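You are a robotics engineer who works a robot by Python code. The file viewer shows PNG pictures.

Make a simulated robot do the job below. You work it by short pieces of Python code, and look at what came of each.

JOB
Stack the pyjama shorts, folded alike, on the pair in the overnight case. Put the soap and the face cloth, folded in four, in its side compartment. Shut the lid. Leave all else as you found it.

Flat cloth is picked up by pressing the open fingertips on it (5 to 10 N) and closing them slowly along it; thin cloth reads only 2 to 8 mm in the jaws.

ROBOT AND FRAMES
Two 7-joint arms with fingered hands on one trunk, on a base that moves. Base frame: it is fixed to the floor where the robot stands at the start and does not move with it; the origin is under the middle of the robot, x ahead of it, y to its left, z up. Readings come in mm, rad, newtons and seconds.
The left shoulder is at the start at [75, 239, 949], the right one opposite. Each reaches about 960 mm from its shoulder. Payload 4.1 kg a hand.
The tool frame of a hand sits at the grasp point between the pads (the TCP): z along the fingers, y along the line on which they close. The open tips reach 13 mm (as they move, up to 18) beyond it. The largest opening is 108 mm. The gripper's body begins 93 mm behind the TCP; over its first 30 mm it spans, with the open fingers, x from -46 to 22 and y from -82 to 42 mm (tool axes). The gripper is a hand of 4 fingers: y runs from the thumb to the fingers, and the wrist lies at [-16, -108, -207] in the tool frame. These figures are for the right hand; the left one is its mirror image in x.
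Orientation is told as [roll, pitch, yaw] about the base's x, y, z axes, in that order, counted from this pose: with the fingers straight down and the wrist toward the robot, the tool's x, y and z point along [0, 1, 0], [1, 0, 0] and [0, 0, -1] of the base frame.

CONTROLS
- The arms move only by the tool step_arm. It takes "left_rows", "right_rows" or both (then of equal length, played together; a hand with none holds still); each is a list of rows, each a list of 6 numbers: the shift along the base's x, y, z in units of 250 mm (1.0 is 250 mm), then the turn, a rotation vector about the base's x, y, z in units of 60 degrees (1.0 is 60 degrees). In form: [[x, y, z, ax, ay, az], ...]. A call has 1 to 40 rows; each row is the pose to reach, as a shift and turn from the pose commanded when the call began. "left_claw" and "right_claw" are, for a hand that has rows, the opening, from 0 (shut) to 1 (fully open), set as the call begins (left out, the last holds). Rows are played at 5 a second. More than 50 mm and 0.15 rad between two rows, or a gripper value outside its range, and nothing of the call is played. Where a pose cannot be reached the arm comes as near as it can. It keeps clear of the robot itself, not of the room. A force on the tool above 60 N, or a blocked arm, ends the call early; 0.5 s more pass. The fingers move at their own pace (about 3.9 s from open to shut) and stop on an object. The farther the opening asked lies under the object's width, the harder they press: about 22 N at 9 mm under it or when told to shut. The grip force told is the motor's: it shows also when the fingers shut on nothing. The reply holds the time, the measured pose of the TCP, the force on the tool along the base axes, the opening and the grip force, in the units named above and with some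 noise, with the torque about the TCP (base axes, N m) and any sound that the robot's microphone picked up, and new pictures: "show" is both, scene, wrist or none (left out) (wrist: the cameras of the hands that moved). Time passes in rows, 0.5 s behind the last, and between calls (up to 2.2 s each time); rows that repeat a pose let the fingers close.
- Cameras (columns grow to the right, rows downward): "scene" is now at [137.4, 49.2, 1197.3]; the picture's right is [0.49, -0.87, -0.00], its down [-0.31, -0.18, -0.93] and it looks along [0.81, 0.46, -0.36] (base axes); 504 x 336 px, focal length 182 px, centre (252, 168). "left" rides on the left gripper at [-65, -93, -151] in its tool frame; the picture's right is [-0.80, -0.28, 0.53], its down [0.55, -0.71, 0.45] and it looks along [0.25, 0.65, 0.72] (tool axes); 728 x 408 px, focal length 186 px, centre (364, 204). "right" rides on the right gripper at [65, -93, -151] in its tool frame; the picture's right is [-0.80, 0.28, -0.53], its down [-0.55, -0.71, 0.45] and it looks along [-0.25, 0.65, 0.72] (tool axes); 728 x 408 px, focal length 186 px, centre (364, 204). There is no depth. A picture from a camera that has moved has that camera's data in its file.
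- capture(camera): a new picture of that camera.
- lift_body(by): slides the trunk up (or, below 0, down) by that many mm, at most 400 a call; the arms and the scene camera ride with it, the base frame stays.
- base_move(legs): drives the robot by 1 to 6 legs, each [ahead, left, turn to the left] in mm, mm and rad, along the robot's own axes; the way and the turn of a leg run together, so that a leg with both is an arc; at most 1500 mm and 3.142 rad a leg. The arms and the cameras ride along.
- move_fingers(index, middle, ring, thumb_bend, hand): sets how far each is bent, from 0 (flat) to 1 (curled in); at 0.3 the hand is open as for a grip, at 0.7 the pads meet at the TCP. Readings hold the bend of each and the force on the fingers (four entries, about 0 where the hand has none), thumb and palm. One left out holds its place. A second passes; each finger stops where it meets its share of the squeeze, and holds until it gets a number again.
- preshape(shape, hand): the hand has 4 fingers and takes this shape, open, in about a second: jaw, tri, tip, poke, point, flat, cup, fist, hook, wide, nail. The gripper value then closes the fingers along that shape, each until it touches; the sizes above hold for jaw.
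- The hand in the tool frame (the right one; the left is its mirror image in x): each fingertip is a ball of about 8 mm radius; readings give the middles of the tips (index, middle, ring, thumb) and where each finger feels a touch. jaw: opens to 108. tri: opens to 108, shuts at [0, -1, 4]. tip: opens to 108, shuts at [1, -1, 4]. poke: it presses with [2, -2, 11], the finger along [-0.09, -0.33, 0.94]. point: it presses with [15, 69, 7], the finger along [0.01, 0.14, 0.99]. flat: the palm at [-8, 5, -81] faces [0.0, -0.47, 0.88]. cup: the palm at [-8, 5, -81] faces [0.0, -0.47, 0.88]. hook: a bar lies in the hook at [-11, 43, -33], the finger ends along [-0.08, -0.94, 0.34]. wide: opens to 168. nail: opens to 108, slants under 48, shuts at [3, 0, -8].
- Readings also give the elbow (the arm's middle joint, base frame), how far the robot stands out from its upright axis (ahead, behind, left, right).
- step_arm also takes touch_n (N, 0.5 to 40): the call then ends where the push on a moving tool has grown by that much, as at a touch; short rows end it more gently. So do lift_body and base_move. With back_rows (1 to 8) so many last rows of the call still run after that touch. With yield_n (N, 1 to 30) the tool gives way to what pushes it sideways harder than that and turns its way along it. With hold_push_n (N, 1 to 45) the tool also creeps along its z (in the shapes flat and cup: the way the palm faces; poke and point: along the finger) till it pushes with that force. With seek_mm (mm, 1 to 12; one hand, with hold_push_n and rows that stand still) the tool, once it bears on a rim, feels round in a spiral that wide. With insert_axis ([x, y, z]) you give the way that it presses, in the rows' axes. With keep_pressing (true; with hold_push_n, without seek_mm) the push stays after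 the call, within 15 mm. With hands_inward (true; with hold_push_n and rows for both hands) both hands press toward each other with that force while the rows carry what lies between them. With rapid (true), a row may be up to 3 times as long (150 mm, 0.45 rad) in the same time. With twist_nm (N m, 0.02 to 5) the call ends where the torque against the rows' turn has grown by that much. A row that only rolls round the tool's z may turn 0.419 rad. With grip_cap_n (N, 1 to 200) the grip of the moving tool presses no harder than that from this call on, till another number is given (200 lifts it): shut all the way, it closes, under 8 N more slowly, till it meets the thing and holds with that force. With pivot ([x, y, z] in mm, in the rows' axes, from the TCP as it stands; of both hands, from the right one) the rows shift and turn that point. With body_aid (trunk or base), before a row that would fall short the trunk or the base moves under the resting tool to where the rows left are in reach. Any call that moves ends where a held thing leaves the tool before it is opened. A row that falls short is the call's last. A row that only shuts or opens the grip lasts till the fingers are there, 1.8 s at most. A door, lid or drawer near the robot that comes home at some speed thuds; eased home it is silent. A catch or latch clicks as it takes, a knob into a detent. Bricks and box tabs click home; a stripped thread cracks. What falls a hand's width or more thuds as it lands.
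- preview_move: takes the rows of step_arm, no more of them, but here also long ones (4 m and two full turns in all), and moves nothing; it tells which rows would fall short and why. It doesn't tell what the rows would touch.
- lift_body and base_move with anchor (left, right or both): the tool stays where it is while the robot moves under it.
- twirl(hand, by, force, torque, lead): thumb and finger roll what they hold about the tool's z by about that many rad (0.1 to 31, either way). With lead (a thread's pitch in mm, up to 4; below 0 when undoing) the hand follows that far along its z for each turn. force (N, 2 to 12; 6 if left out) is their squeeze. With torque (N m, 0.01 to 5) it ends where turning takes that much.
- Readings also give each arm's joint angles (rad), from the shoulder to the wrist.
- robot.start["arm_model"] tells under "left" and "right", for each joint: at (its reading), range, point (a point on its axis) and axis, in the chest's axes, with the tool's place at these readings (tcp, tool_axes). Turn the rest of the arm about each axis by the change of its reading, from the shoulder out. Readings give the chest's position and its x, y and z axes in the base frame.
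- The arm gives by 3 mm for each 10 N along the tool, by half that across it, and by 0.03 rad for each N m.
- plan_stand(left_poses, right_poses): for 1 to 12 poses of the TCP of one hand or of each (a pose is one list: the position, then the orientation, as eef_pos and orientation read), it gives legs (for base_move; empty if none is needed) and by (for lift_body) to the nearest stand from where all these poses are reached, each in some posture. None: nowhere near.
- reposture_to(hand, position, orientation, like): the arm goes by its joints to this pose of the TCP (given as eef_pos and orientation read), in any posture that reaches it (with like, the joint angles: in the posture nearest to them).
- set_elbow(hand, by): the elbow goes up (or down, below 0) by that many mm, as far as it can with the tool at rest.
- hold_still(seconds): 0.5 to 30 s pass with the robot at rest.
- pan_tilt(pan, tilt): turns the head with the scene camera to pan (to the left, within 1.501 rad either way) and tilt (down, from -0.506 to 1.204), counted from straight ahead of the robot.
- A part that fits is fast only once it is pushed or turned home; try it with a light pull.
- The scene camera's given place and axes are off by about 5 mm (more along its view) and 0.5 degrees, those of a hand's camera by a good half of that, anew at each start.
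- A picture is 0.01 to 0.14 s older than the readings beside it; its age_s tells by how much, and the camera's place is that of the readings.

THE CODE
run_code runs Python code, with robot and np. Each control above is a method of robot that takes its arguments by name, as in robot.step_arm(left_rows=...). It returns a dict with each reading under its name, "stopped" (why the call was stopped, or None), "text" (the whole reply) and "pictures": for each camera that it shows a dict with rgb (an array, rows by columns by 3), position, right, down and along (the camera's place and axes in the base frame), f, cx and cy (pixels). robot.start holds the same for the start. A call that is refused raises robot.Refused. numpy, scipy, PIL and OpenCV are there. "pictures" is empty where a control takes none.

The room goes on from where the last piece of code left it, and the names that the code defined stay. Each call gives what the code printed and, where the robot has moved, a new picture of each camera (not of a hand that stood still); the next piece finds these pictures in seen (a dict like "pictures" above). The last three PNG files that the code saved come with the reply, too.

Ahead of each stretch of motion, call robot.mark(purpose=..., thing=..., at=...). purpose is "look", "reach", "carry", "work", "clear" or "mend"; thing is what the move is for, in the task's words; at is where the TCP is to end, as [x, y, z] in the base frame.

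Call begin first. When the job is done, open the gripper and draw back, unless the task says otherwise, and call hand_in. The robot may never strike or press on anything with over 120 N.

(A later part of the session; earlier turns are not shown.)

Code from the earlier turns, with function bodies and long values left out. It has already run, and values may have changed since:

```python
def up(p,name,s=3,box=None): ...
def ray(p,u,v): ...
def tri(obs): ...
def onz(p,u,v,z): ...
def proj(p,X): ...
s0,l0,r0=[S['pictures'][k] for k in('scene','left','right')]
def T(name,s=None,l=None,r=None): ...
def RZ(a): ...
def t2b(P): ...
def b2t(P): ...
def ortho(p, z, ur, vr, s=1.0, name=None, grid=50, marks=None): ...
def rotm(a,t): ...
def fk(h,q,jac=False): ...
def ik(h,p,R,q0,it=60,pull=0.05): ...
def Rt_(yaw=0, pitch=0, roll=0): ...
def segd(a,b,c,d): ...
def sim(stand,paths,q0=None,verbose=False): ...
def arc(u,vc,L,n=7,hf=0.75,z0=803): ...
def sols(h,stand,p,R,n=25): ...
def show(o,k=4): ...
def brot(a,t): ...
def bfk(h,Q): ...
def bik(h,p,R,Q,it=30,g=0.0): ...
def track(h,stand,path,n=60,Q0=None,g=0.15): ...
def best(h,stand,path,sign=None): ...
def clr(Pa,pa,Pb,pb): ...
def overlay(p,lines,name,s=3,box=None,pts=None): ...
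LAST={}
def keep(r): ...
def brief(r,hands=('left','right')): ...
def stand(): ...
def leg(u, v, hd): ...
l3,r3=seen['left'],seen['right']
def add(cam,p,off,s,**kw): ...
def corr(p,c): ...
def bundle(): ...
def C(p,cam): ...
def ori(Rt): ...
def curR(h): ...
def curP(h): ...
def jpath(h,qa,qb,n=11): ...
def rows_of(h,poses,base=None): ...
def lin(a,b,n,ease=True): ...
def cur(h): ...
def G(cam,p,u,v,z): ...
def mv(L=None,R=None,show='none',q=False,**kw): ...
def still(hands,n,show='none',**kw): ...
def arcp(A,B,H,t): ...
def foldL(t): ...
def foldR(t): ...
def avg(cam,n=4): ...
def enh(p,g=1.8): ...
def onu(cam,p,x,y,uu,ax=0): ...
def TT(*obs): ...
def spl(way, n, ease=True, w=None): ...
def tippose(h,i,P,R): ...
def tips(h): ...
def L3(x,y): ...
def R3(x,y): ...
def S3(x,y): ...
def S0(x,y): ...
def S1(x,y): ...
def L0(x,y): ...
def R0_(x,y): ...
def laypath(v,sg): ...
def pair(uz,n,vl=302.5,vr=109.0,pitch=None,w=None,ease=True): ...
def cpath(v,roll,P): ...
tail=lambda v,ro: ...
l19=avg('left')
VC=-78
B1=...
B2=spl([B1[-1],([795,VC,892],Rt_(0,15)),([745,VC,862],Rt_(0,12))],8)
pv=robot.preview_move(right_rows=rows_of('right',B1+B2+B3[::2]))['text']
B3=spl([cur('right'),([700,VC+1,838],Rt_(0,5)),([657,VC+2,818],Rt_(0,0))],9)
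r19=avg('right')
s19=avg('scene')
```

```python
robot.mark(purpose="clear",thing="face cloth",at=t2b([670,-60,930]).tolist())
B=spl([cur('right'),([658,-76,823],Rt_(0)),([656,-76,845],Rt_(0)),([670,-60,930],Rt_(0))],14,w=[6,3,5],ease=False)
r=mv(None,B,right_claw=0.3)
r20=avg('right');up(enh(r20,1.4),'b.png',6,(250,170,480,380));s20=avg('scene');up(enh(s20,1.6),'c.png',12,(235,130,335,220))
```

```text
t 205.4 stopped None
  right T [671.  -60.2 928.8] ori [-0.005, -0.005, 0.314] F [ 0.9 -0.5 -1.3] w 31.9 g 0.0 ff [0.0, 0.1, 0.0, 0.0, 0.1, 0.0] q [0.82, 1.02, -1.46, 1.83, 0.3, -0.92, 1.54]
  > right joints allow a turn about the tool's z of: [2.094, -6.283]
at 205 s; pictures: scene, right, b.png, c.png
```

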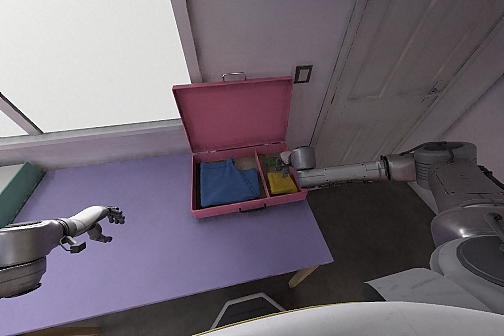

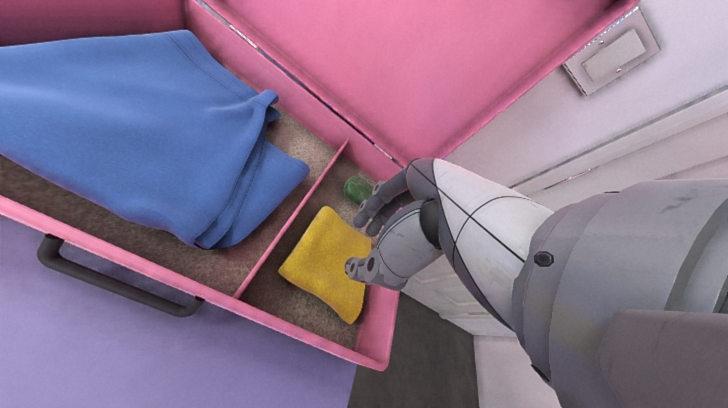

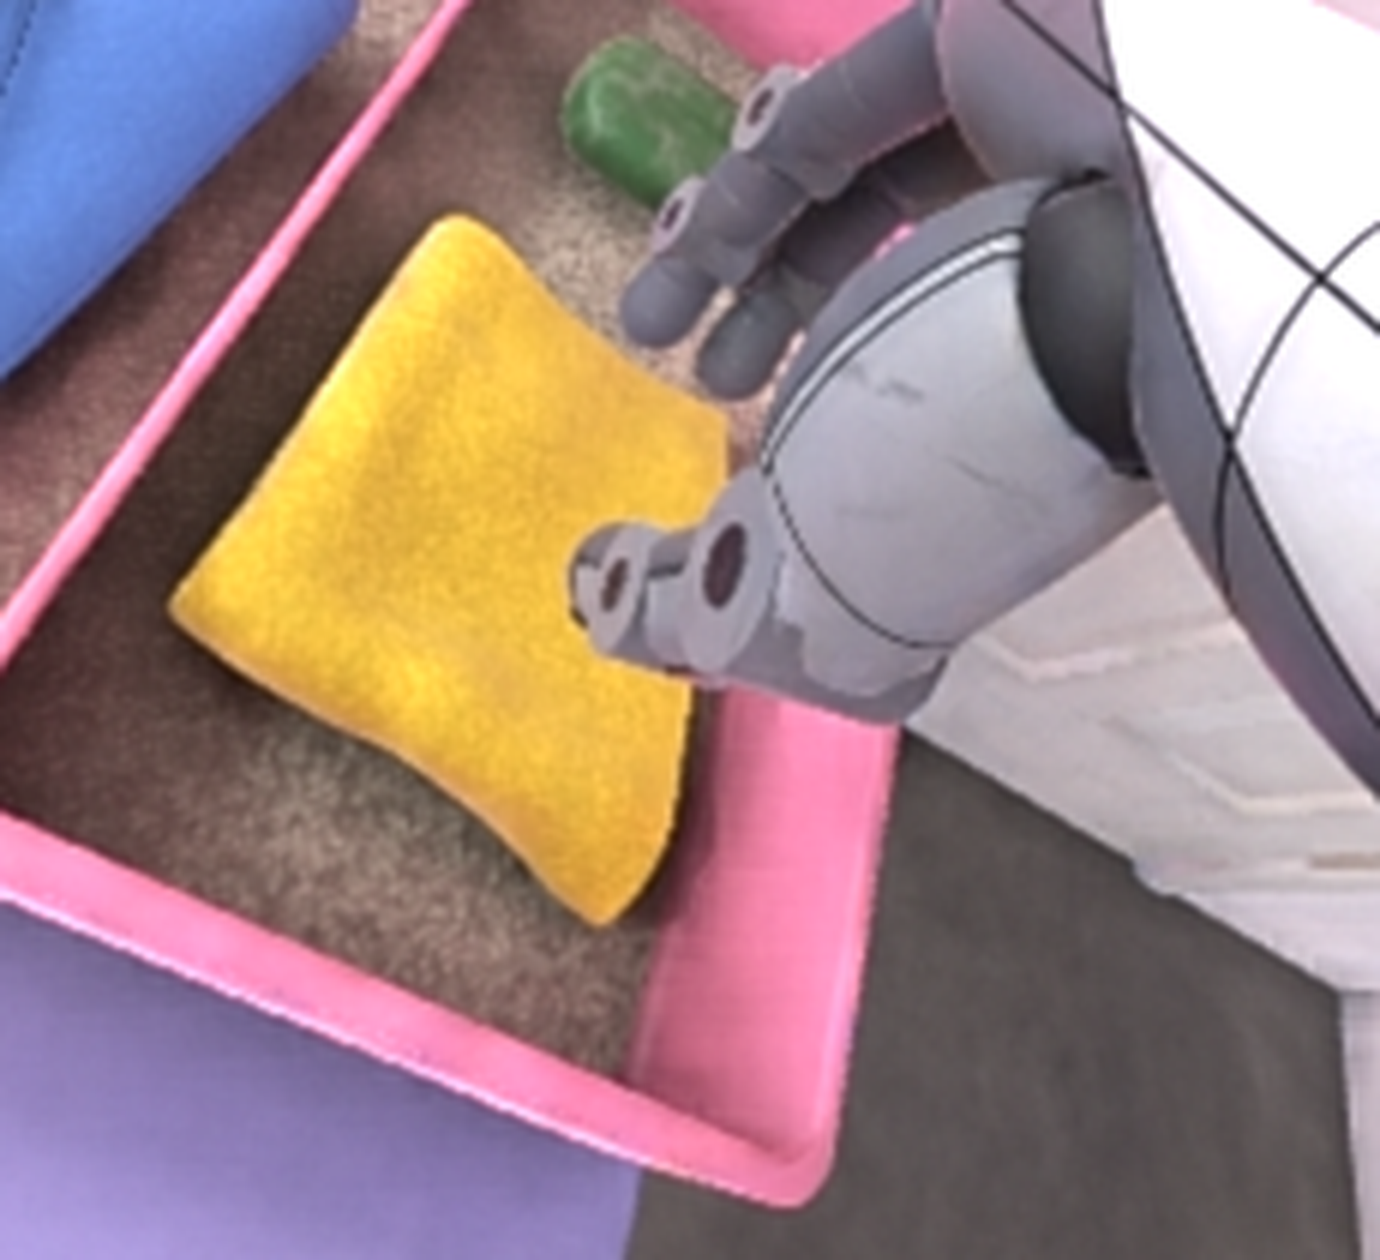

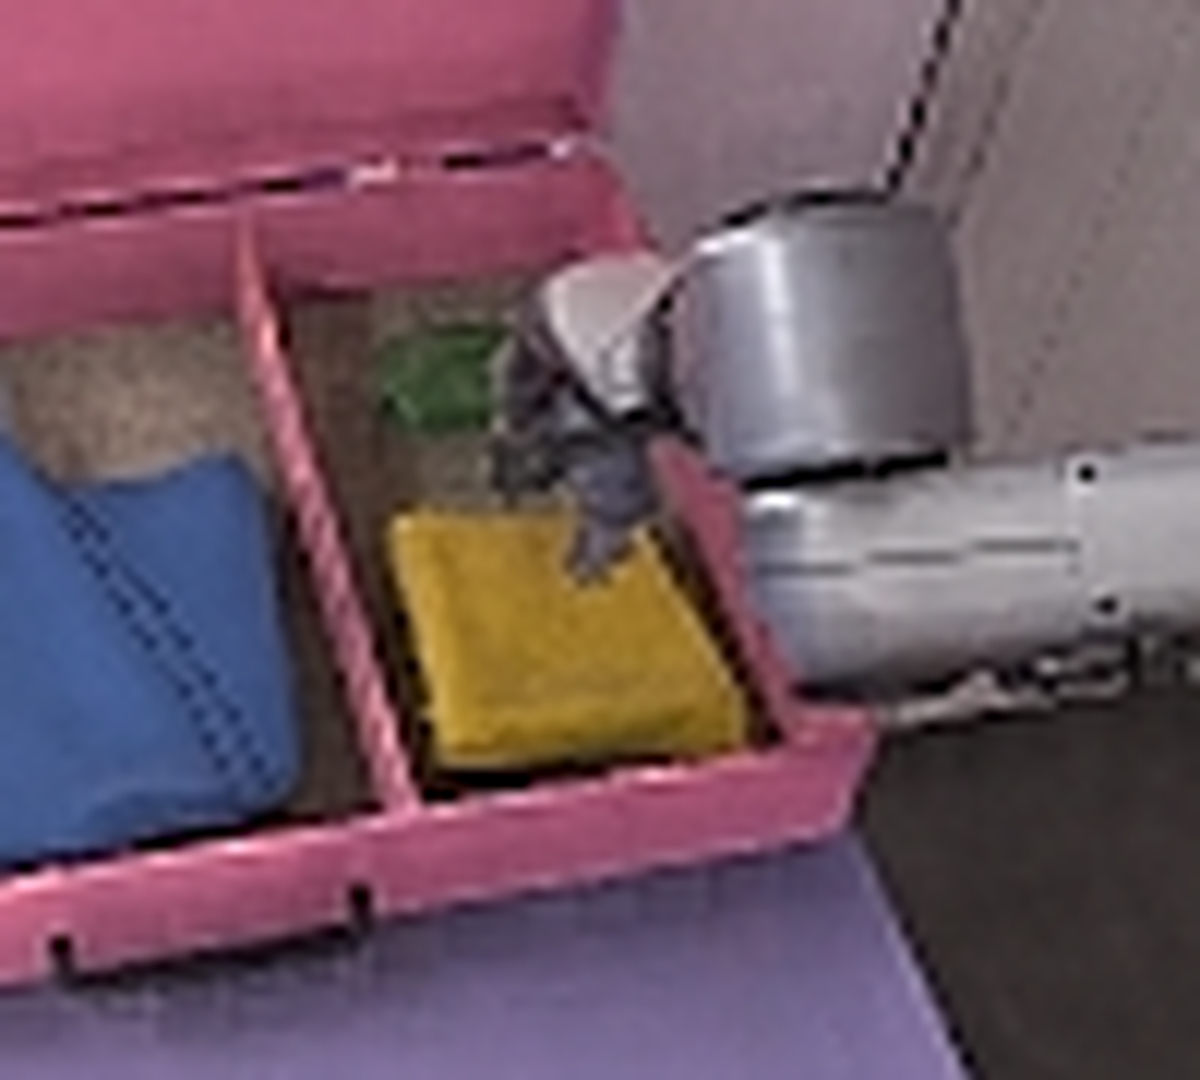

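```python
def R20(x,y):return ('right',r20,250+x/6,170+y/6)
def S20(x,y):return ('scene',s20,235+x/12,130+y/12)
print('cloth',TT(R20(455,215),S20(400,515)),TT(R20(170,603),S20(440,765)),TT(R20(600,925),S20(745,745)))
up(r20,'a.png',4,(170,0,460,200));up(enh(s20,1.3),'c.png',9,(165,60,310,170))
def lidp(a,rad=390,off=14,hu=950,hz=862,v=98):
    a=np.radians(a);n=np.array([-np.cos(a),0,np.sin(a)]);m=np.array([np.sin(a),0,np.cos(a)])
    return np.array([hu,v,hz])+rad*n+off*m
for u in (33,90,130):
  for z in (1390,1300):
    for p0,p1 in((30,45),(45,45)):
        path=[(lidp(a),Rt_(0,p0+(p1-p0)*(96.5-a)/96.5)) for a in np.linspace(96.5,0,14)]
        b=best('right',(u,201,0,z),path)[-1];print(u,z,p0,p1,b[0],np.round(b[1][0],2).tolist(),np.round(b[1][-1],2).tolist(),b[2][-1,3])
```

```text
cloth (array([756.1, -21.8, 834.2]), [0.6, 0.6]) (array([647.6, -13.7, 799.3]), [0.8, 0.8]) (array([ 624.8, -137.8,  810.7]), [1.0, 1.0])
33 1390 30 45 0.46 [1.27, 0.2, -0.57, 0.66, 0.09, -0.73, 0.78] [0.01, 0.39, -0.91, 1.51, -1.43, -0.85, 1.91] [ 125.9 -161.2 1026.6]
33 1390 45 45 0.5 [1.13, 0.21, -0.57, 0.74, -0.4, -0.54, 1.16] [0.02, 0.4, -0.92, 1.51, -1.42, -0.87, 1.92] [ 128.7 -163.3 1027.5]
33 1300 30 45 0.31 [1.39, 0.19, -0.43, 0.66, 0.13, -0.84, 0.63] [-0.03, 0.38, -0.85, 1.81, -1.22, -0.86, 1.55] [ 110.2 -160.7  935.7]
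33 1300 45 45 0.34 [1.21, 0.1, -0.2, 0.81, -0.32, -0.64, 0.71] [-0.1, 0.3, -0.75, 1.8, -1.26, -0.75, 1.49] [  83.6 -132.1  927.6]
90 1390 30 45 0.34 [1.08, -0.04, 0.03, 1.03, -0.27, -0.94, 0.38] [-0.22, 0.29, -0.73, 1.6, -1.68, -0.69, 1.92] [  91.6 -128.3 1021.8]
90 1390 45 45 0.38 [0.93, 0.04, -0.19, 1.11, -0.44, -0.68, 0.69] [-0.19, 0.33, -0.78, 1.6, -1.62, -0.74, 1.92] [ 103.8 -141.2 1023.3]
90 1300 30 45 0.18 [1.24, -0.07, 0.19, 1.02, -0.3, -1.05, 0.26] [-0.26, 0.28, -0.74, 1.89, -1.39, -0.7, 1.5] [  76.7 -123.7  933.6]
90 1300 45 45 0.21 [1.07, -0.06, 0.06, 1.16, -0.39, -0.8, 0.39] [-0.24, 0.31, -0.76, 1.89, -1.37, -0.74, 1.51] [  83.9 -132.6  934.3]
130 1390 30 45 0.25 [0.98, -0.08, 0.01, 1.25, -0.29, -1.05, 0.33] [-0.28, 0.34, -0.79, 1.65, -1.7, -0.75, 1.95] [ 107.9 -142.9 1030.5]
130 1390 45 45 0.29 [0.83, 0.08, -0.27, 1.32, -0.41, -0.8, 0.69] [-0.24, 0.38, -0.86, 1.65, -1.64, -0.82, 1.94] [ 123.4 -157.3 1031.5]
130 1300 30 45 0.09 [1.12, -0.01, -0.01, 1.26, -0.21, -1.21, 0.34] [-0.3, 0.36, -0.82, 1.94, -1.44, -0.78, 1.57] [  97.3 -147.7  944.5]
130 1300 45 45 0.12 [0.97, -0.03, -0.06, 1.37, -0.35, -0.93, 0.41] [-0.29, 0.37, -0.84, 1.94, -1.43, -0.8, 1.57] [ 102.6 -153.1  944.8]
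at 205 s; pictures: a.png, c.png
```

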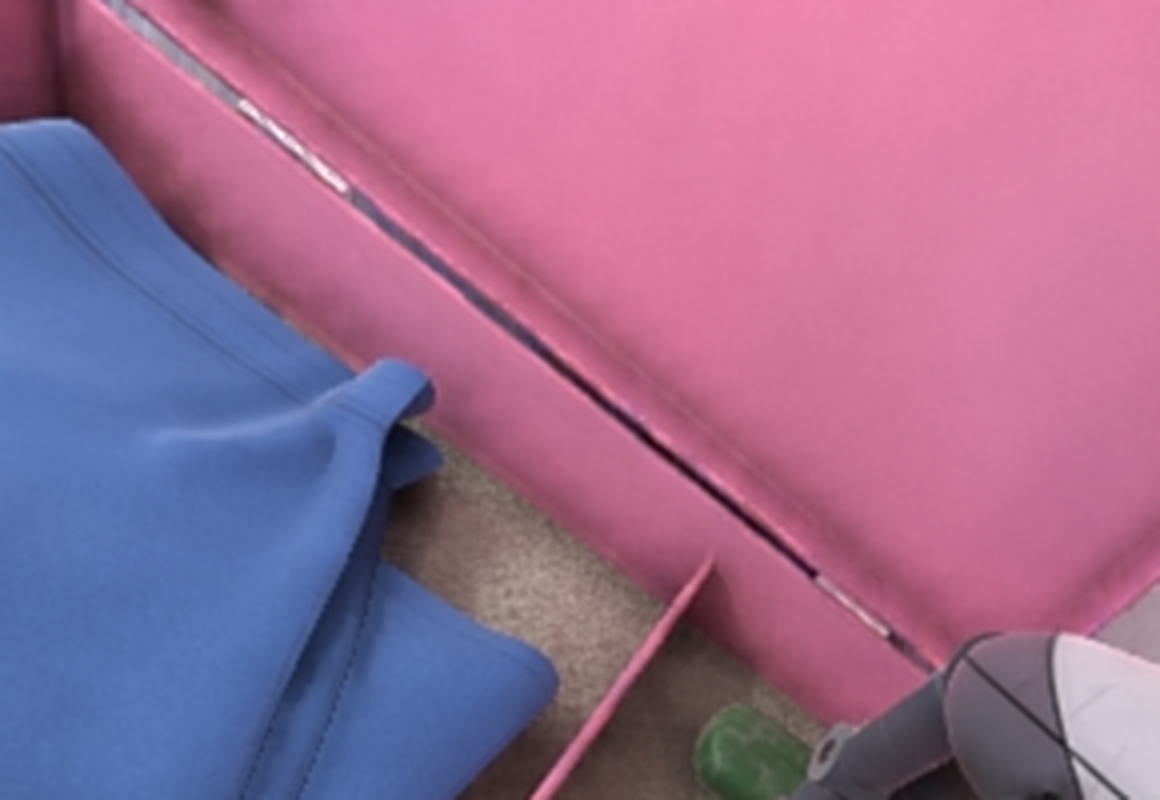

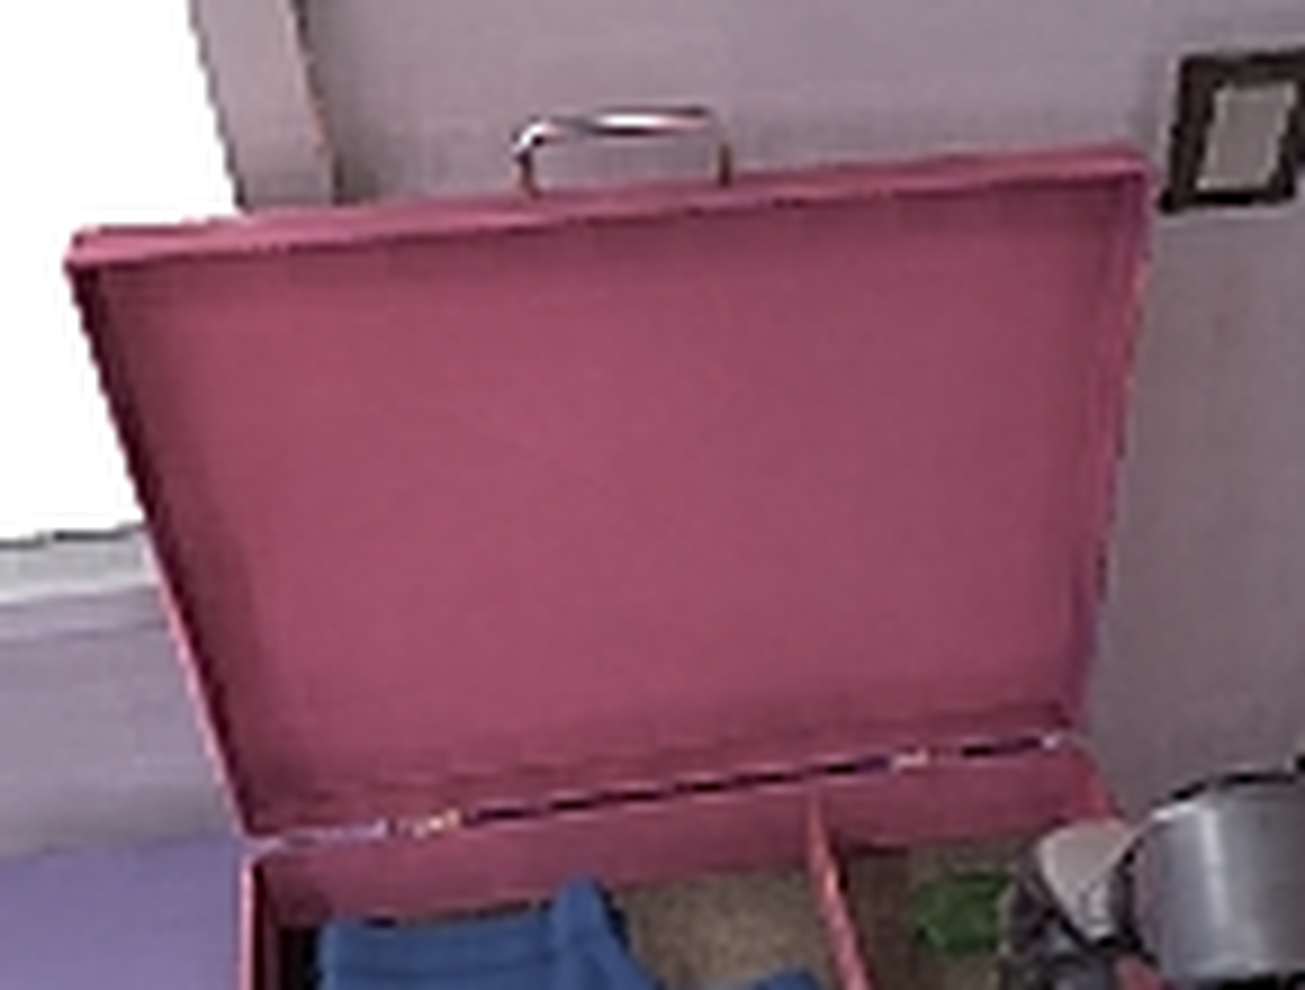

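```python
RH=Rt_(0,38)
print('hinge',TT(('right',r20,170+240/4,103/4),('right',r0,226/2,155/2),('right',r3,1118/4,70+454/4)),TT(('right',r20,170+348/4,192/4),('right',r0,282/2,178/2),('right',r3,1165/4,70+466/4)))
print('hinge',TT(('right',r20,170+817/4,577/4),('right',r0,520/2,280/2),('right',r3,1393/4,70+549/4)),TT(('right',r20,170+889/4,635/4),('right',r0,552/2,292/2),('right',r3,1433/4,70+561/4)))
robot.mark(purpose="reach",thing="lid handle",at=t2b([1012,98,1243]).tolist())
B=spl([cur('right'),([780,30,1180],Rt_(0,22)),([900,92,1300],Rt_(0,35)),([958,100,1308],RH)],21)
pv=robot.preview_move(right_rows=rows_of('right',B+[([1013,100,1243],RH)]))['text'];print(pv)
if pv.startswith('every row'): r=mv(None,B,right_claw=0.4)
r21=avg('right');up(r21,'b.png',6,(250,150,480,350));s21=avg('scene');up(enh(s21,1.3),'c.png',9,(165,30,310,140))
```

```text
hinge (array([944.6, 284.7, 865.2]), [1.4, 1.2, 1.0]) (array([950.6, 238.1, 861.4]), [1.6, 1.8, 0.4])
hinge (array([946. , -41.4, 860.9]), [1.7, 0.5, 1.5]) (array([941.8, -92.2, 867. ]), [2.3, 2.0, 1.6])
every row is in reach
right fingertips at the last pose, as now bent (base frame): [[949.0, 423.0, 1255.0], [955.0, 405.0, 1255.0], [959.0, 387.0, 1258.0], [916.0, 401.0, 1226.0]]
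t 210.2 stopped None
  right T [ 958.3   99.9 1307.6] ori [-0.002, -0.66, 0.318] F [-0.9 -0.6 -1. ] w 42.5 g 0.0 ff [0.1, 0.0, 0.0, 0.0, 0.1, 0.0] q [1.37, 0.65, -1.28, 1.28, 0.21, -0.9, 1.47]
  > right joints allow a turn about the tool's z of: [1.396, -1.571]
at 210 s; pictures: scene, right, b.png, c.png
```

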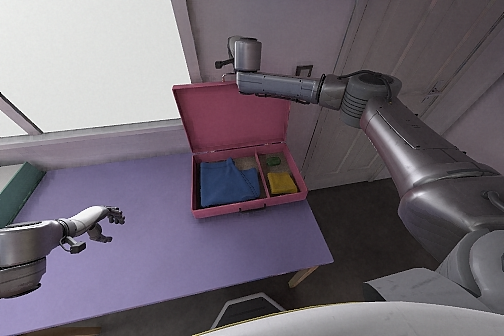

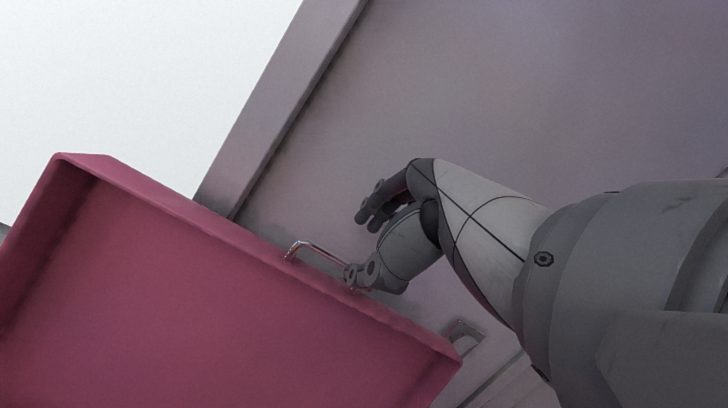

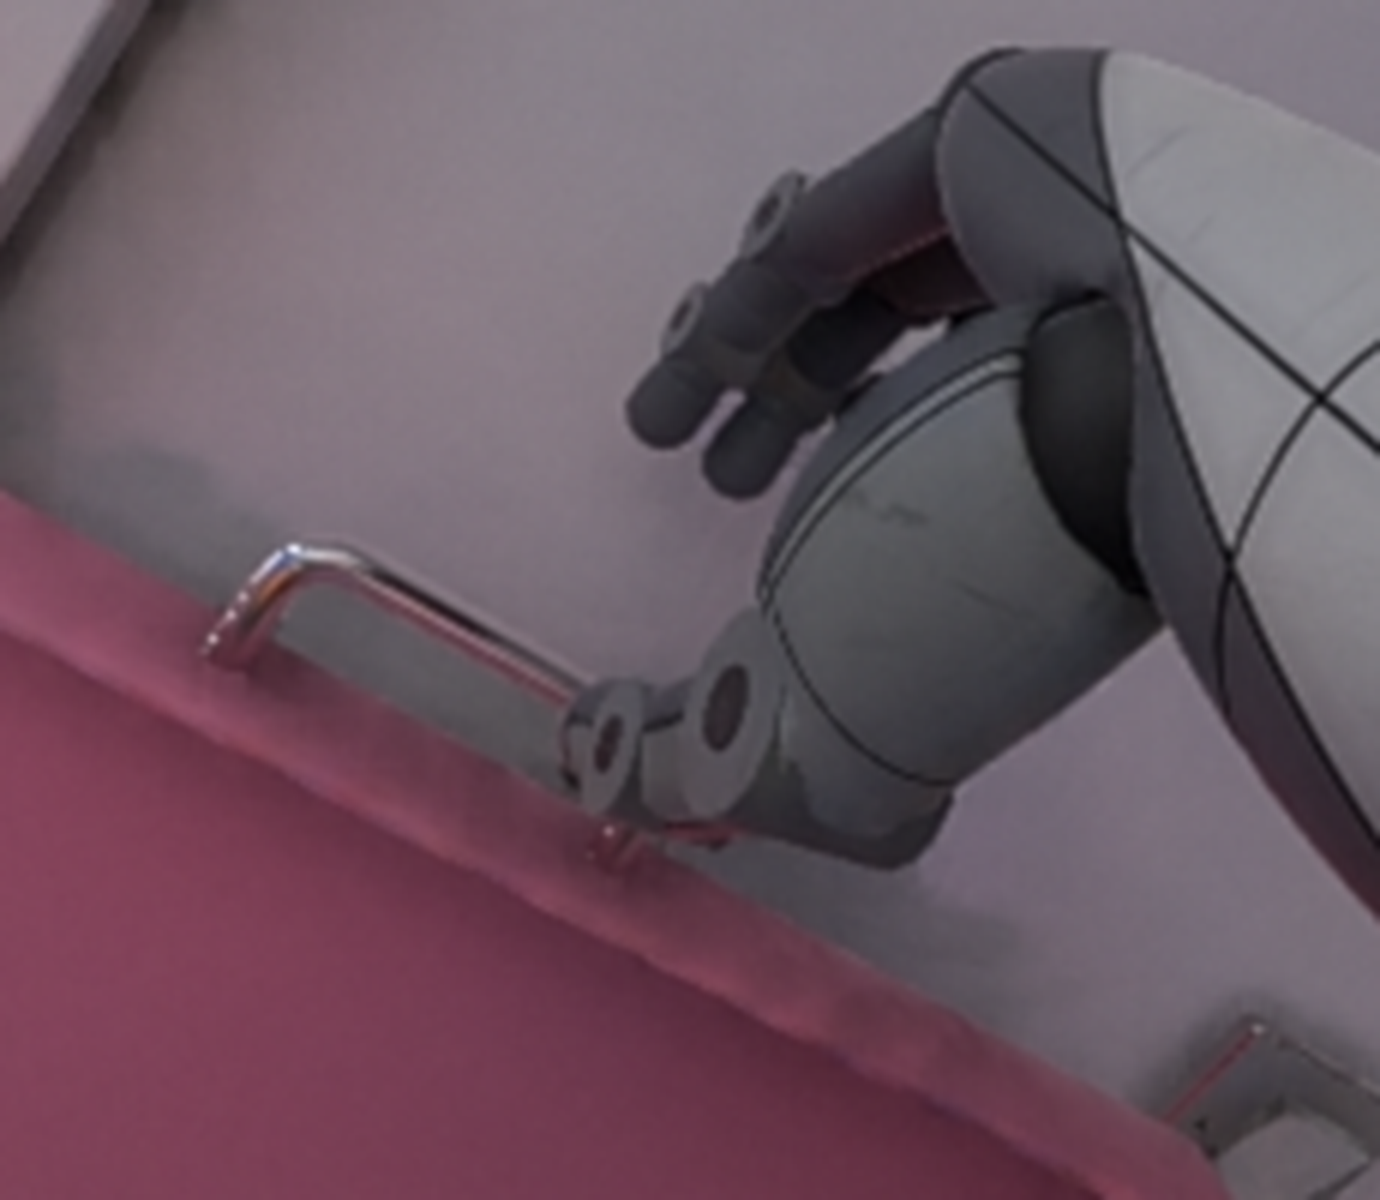

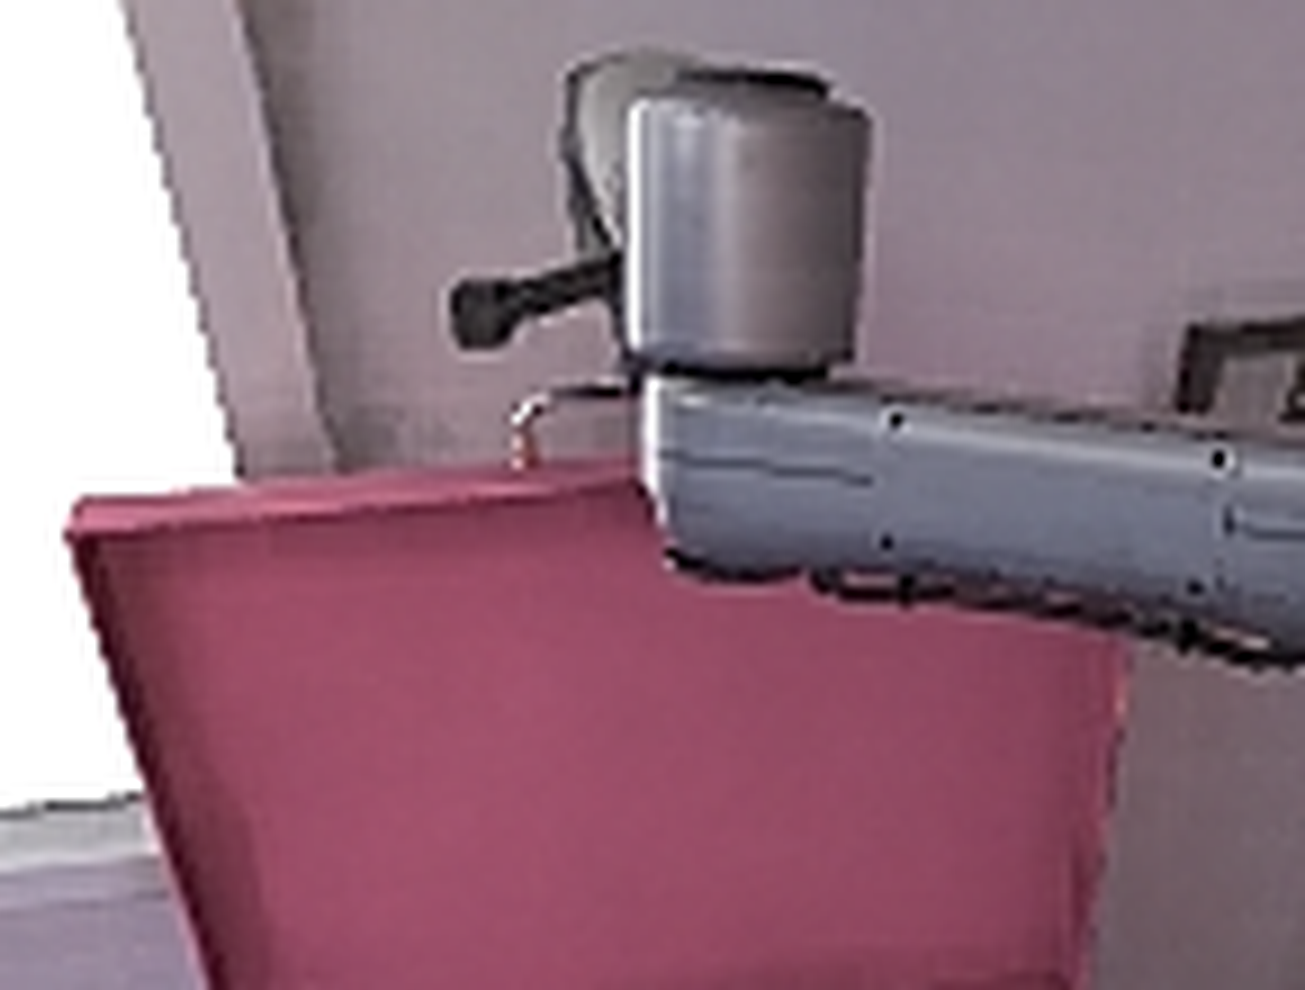

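```python
print(cur('right'))
try:
    print('left bend',TT(('right',r21,250+305/6,150+558/6),('scene',s20,165+530/9,60+135/9)))
    print('left foot',TT(('right',r21,250+228/6,150+655/6),('scene',s20,165+527/9,60+195/9)))
    print('left bend r3',TT(('right',r21,250+305/6,150+558/6),('right',r3,1423/4,70+201/4)))
except Exception as e: print(e)
up(r21,'a.png',2)
up(s21,'b.png',3)
```

```text
(array([ 958.3,   99.9, 1307.6]), array([[-0. ,  0.8,  0.6],
       [ 1. ,  0. ,  0. ],
       [-0. ,  0.6, -0.8]]))
left bend (array([1000.9,  144.1, 1252. ]), [1.0, 1.0])
left foot (array([1000.1,  147.1, 1224.6]), [0.8, 0.8])
left bend r3 (array([1012. ,  143.9, 1244.9]), [0.4, 0.4])
at 210 s; pictures: a.png, b.png
```

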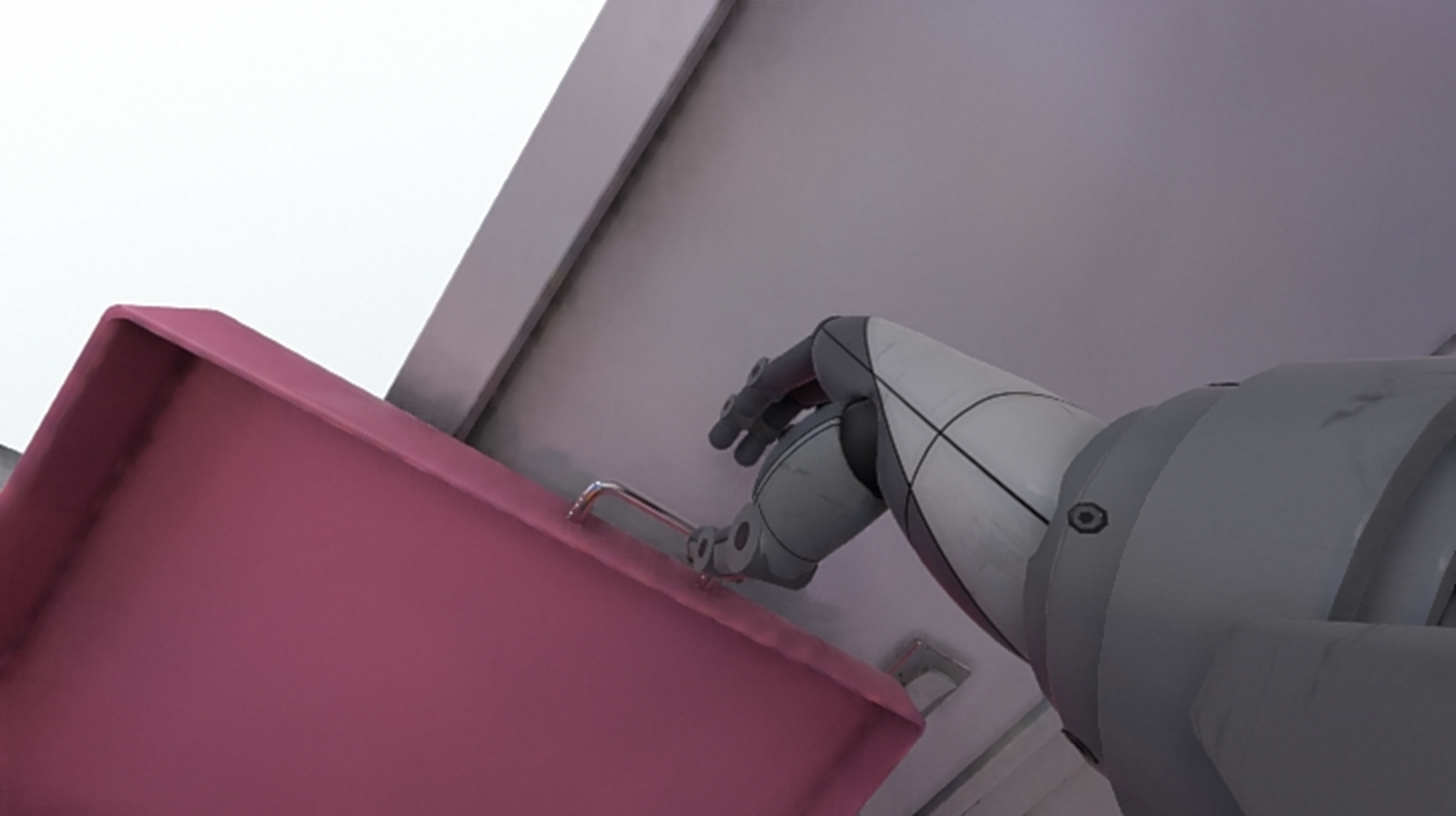

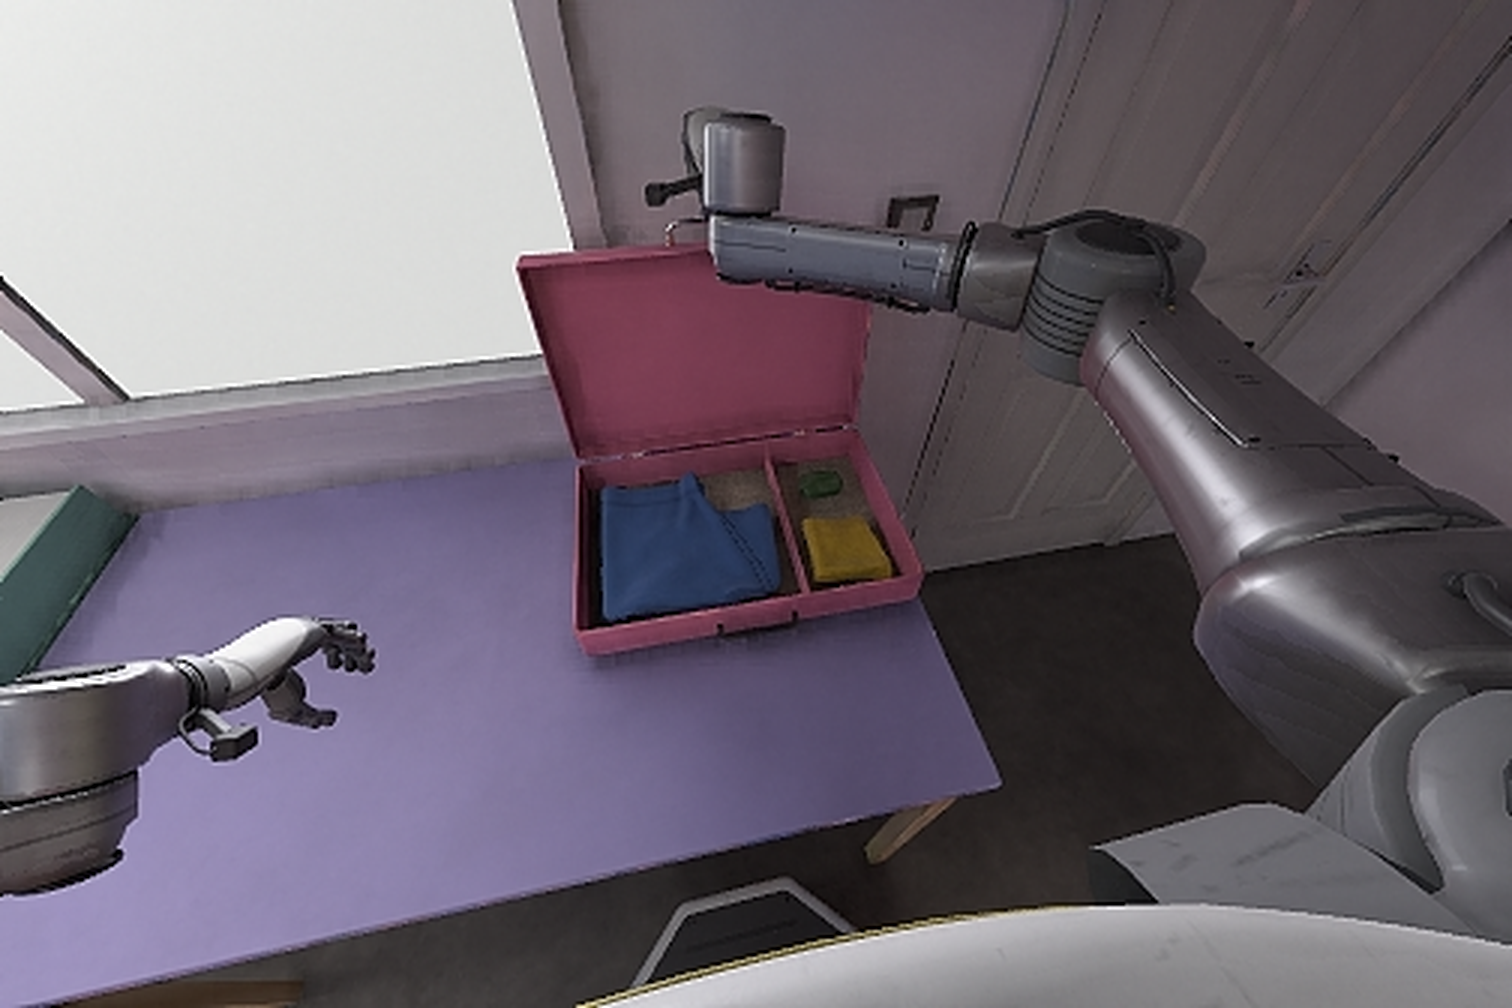

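```python
BAR=np.array([1006,100,1248.5])
for pt in (24,30,38):
    R=Rt_(0,pt); P=BAR+4*R[:,2]+3*R[:,1]
    print(pt,P.round(1),robot.preview_move(right_rows=rows_of('right',lin(cur('right'),(P,R),5)))['text'][:400])
print(LAST['right_fingertips'])
pts=[BAR+[0,dv,0] for dv in (-45,-20,0,20,44)]+[[986.5,v,1218.7] for v in (-175,0,100,200,372)]
overlay(C(r21,'right'),[],'a.png',5,(230,190,480,390),pts=pts)
```

```text
24 [1010.4  100.  1246.1] every row is in reach
right fingertips at the last pose, as now bent (base frame): [[953.0, 425.0, 1255.0], [959.0, 406.0, 1255.0], [964.0, 389.0, 1259.0], [905.0, 397.0, 1232.0]]
30 [1010.6  100.  1246.5] every row is in reach
right fingertips at the last pose, as now bent (base frame): [[952.0, 424.0, 1258.0], [958.0, 406.0, 1258.0], [963.0, 389.0, 1262.0], [907.0, 398.0, 1229.0]]
38 [1010.8  100.  1247.2] every row is in reach
right fingertips at the last pose, as now bent (base frame): [[951.0, 424.0, 1262.0], [957.0, 406.0, 1262.0], [961.0, 388.0, 1266.0], [910.0, 399.0, 1227.0]]
[[8.9, 28.8, 4.4], [-9.1, 28.8, 3.9], [-28.1, 29.7, 0.1], [-1.7, -29.6, 3.2]]
at 210 s; pictures: scene, a.png
```

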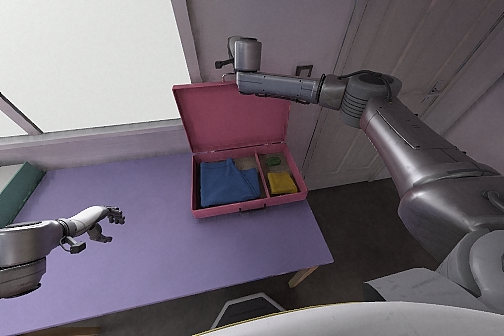

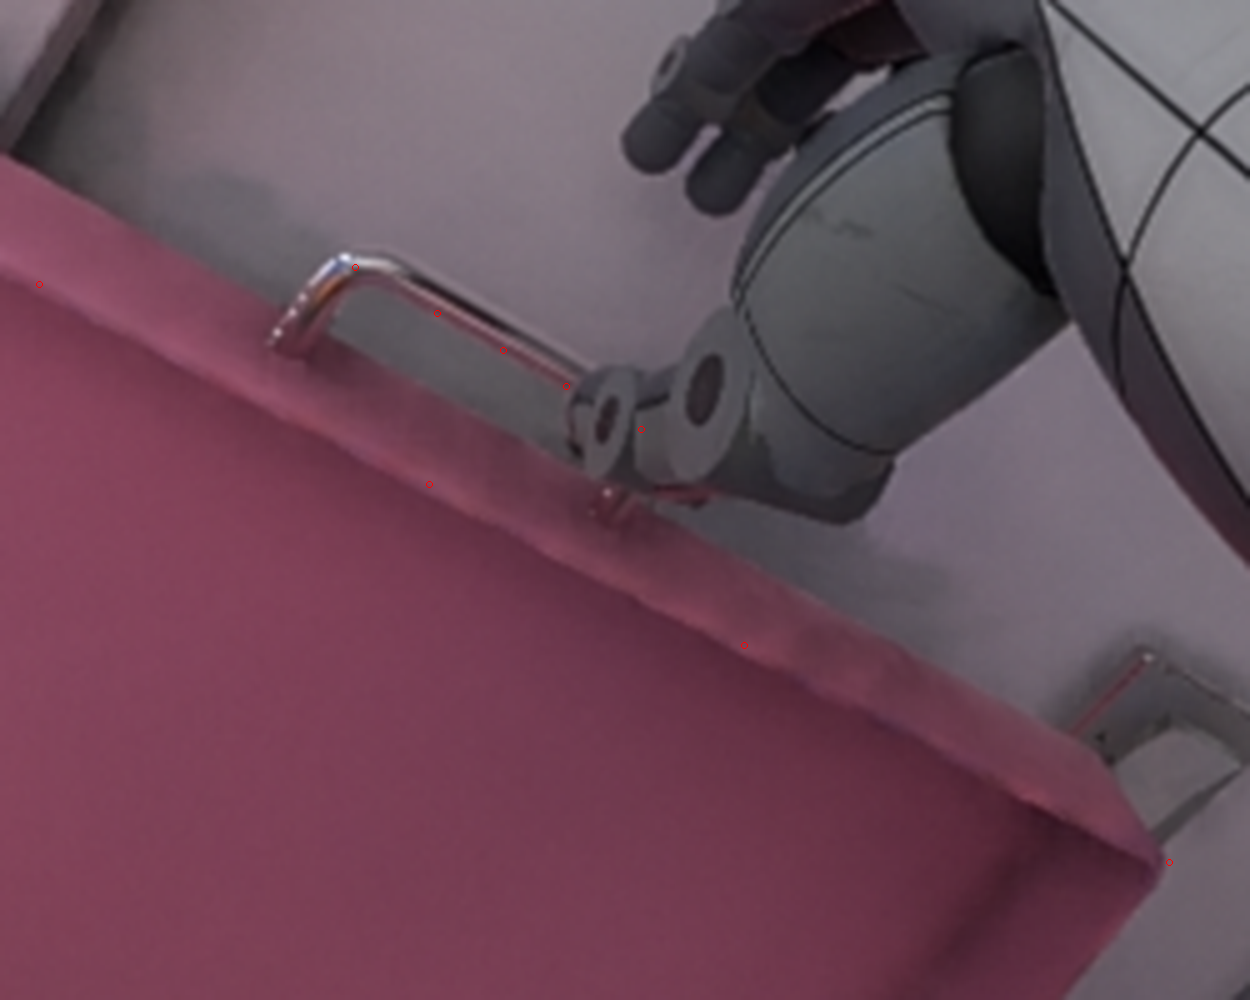

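```python
BAR=np.array([1007.5,100,1250.5])
RG=Rt_(0,30); PG=BAR+5*RG[:,2]+2*RG[:,1]
robot.mark(purpose='reach',thing='lid handle',at=t2b(PG).tolist())
r=mv(R=lin(cur('right'),(PG,RG),7),right_claw=34/108,touch_n=7)
r22=avg('right')
print(tips('right').round(1))
overlay(C(r22,'right'),[],'a.png',5,(230,150,480,350),pts=[BAR+[0,dv,0] for dv in (-45,-20,0,20,44)]+[[986.5,v,1218.7] for v in (-175,0,100,200,372)])
```

```text
t 214.5 stopped None
  right T [1011.7   99.9 1247.2] ori [0.0, -0.522, 0.316] F [-0.6 -0.2 -0.4] w 34.1 g 0.1 ff [0.0, 0.0, 0.1, 0.1, 0.1, 0.0] q [1.4, 0.46, -1.32, 0.86, 0.44, -0.7, 1.28]
  > right joints allow a turn about the tool's z of: [0.698, -0.524]
[[1035.   109.4 1256.2]
 [1035.1   89.8 1255.8]
 [1033.7   72.1 1259.3]
 [ 991.1   98.1 1231.7]]
at 215 s; pictures: scene, right, a.png
```

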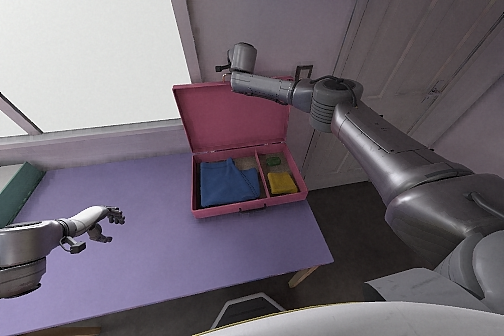

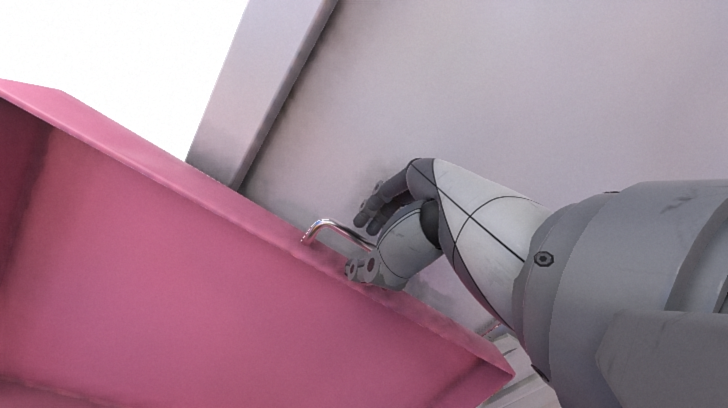

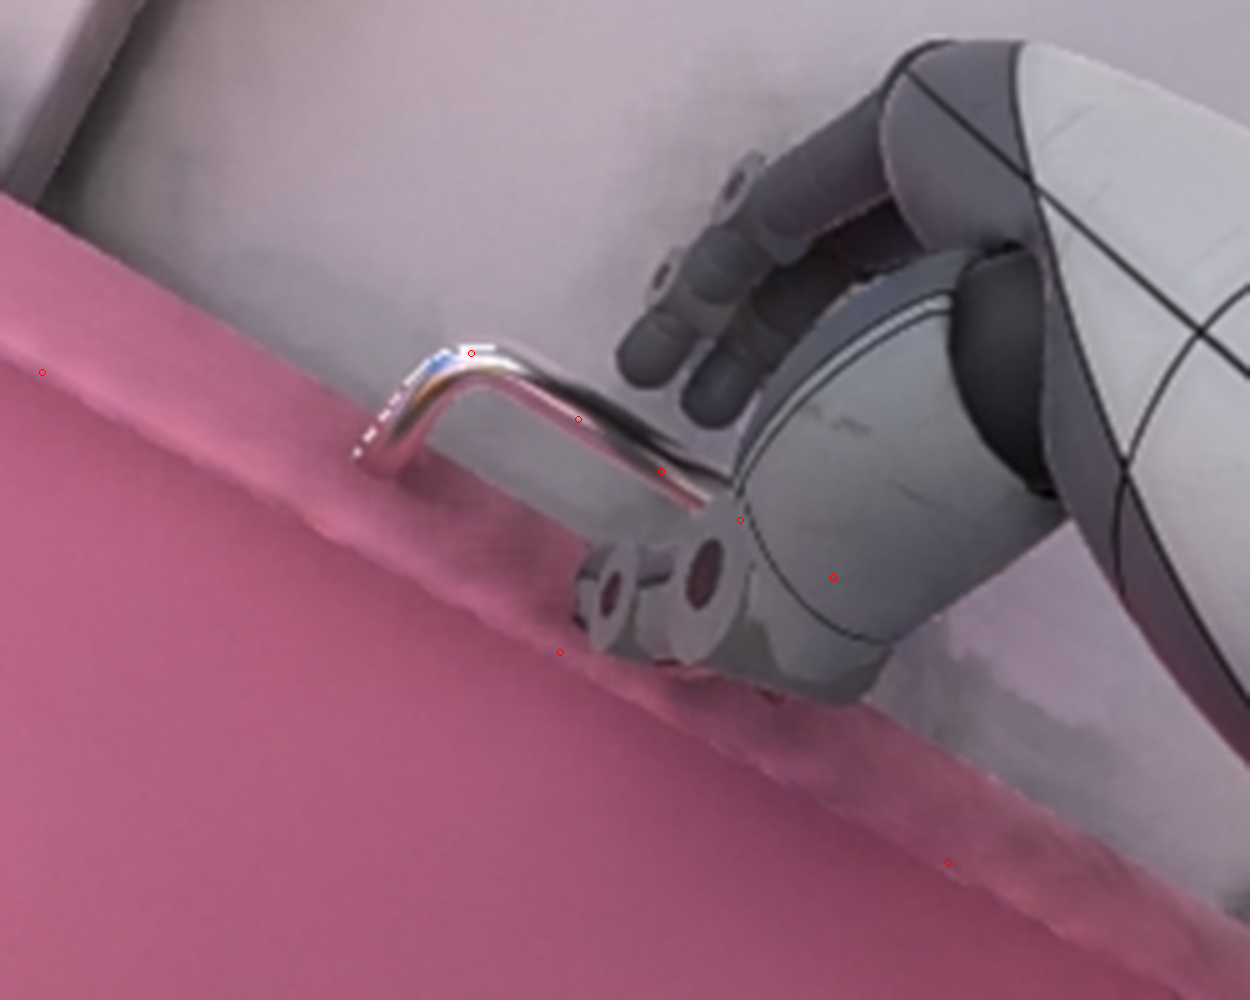

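```python
print(TT(('right',r21,230+280/5,190+350/5),('right',r22,230+378/5,150+465/5)))
print(TT(('right',r21,230+358/5,190+264/5),('right',r22,230+478/5,150+360/5)))
print(TT(('right',r21,230+358/5,190+264/5),('right',r22,230+478/5,150+360/5),('right',r3,1423/4,70+201/4),('scene',s20,165+530/9,60+135/9)))
for p,x,y in ((r21,230+480/5,190+322/5),(r22,230+620/5,150+430/5)):
    for u in (1000,1005,1010,1015): print(u,onu('right',p,x,y,u,0).round(1),end=' ')
    print()
```

```text
(array([ 997.1,  147.4, 1225.7]), [1.1, 1.1])
(array([ 976.7,  147. , 1266.7]), [0.3, 0.3])
(array([1010.7,  143.1, 1247.2]), [0.4, 1.6, 2.2, 1.2])
1000 [1000.   111.3 1255.7] 1005 [1005.   110.  1252.9] 1010 [1010.   108.7 1250.1] 1015 [1015.   107.4 1247.3] 
1000 [1000.   114.8 1257.3] 1005 [1005.   113.  1254.6] 1010 [1010.   111.3 1252. ] 1015 [1015.   109.5 1249.3]
at 215 s; pictures: none, as the robot has not moved
```

```python
P1=curP('right')-1.5*RG[:,1]
r=mv(R=[(P1,RG)]*5,right_claw=0,grip_cap_n=16)
print(tips('right').round(1)); print(LAST['right_fingertips'])
print([l for l in r['text'].split('\n') if 'touch' in l])
r23=avg('right'); up(r23,'a.png',5,(230,150,480,350))
```

```text
t 216.0 stopped None
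  right T [1009.9  100.  1247.5] ori [-0.002, -0.522, 0.318] F [ 1.5 -0.3  0.3] w 2.5 g 0.5 ff [0.5, 1.4, 0.5, 0.1, 1.4, 0.0] q [1.4, 0.47, -1.32, 0.88, 0.44, -0.7, 1.29]
  > right joints allow a turn about the tool's z of: [0.698, -0.524]
[[1020.7  109.3 1248.8]
 [1020.5   89.8 1248.5]
 [1019.5   72.1 1253.1]
 [1002.9  101.4 1238.1]]
[[9.3, 10.0, 4.2], [-10.2, 9.6, 4.4], [-27.9, 11.0, -0.1], [1.4, -10.8, 4.6]]
['right_touch: [[9.0, 5.1, 1.6], [-10.3, 3.7, 2.5], [-27.0, 5.3, -1.9], [0.2, -4.3, 1.1]]']
at 216 s; pictures: scene, right, a.png
```

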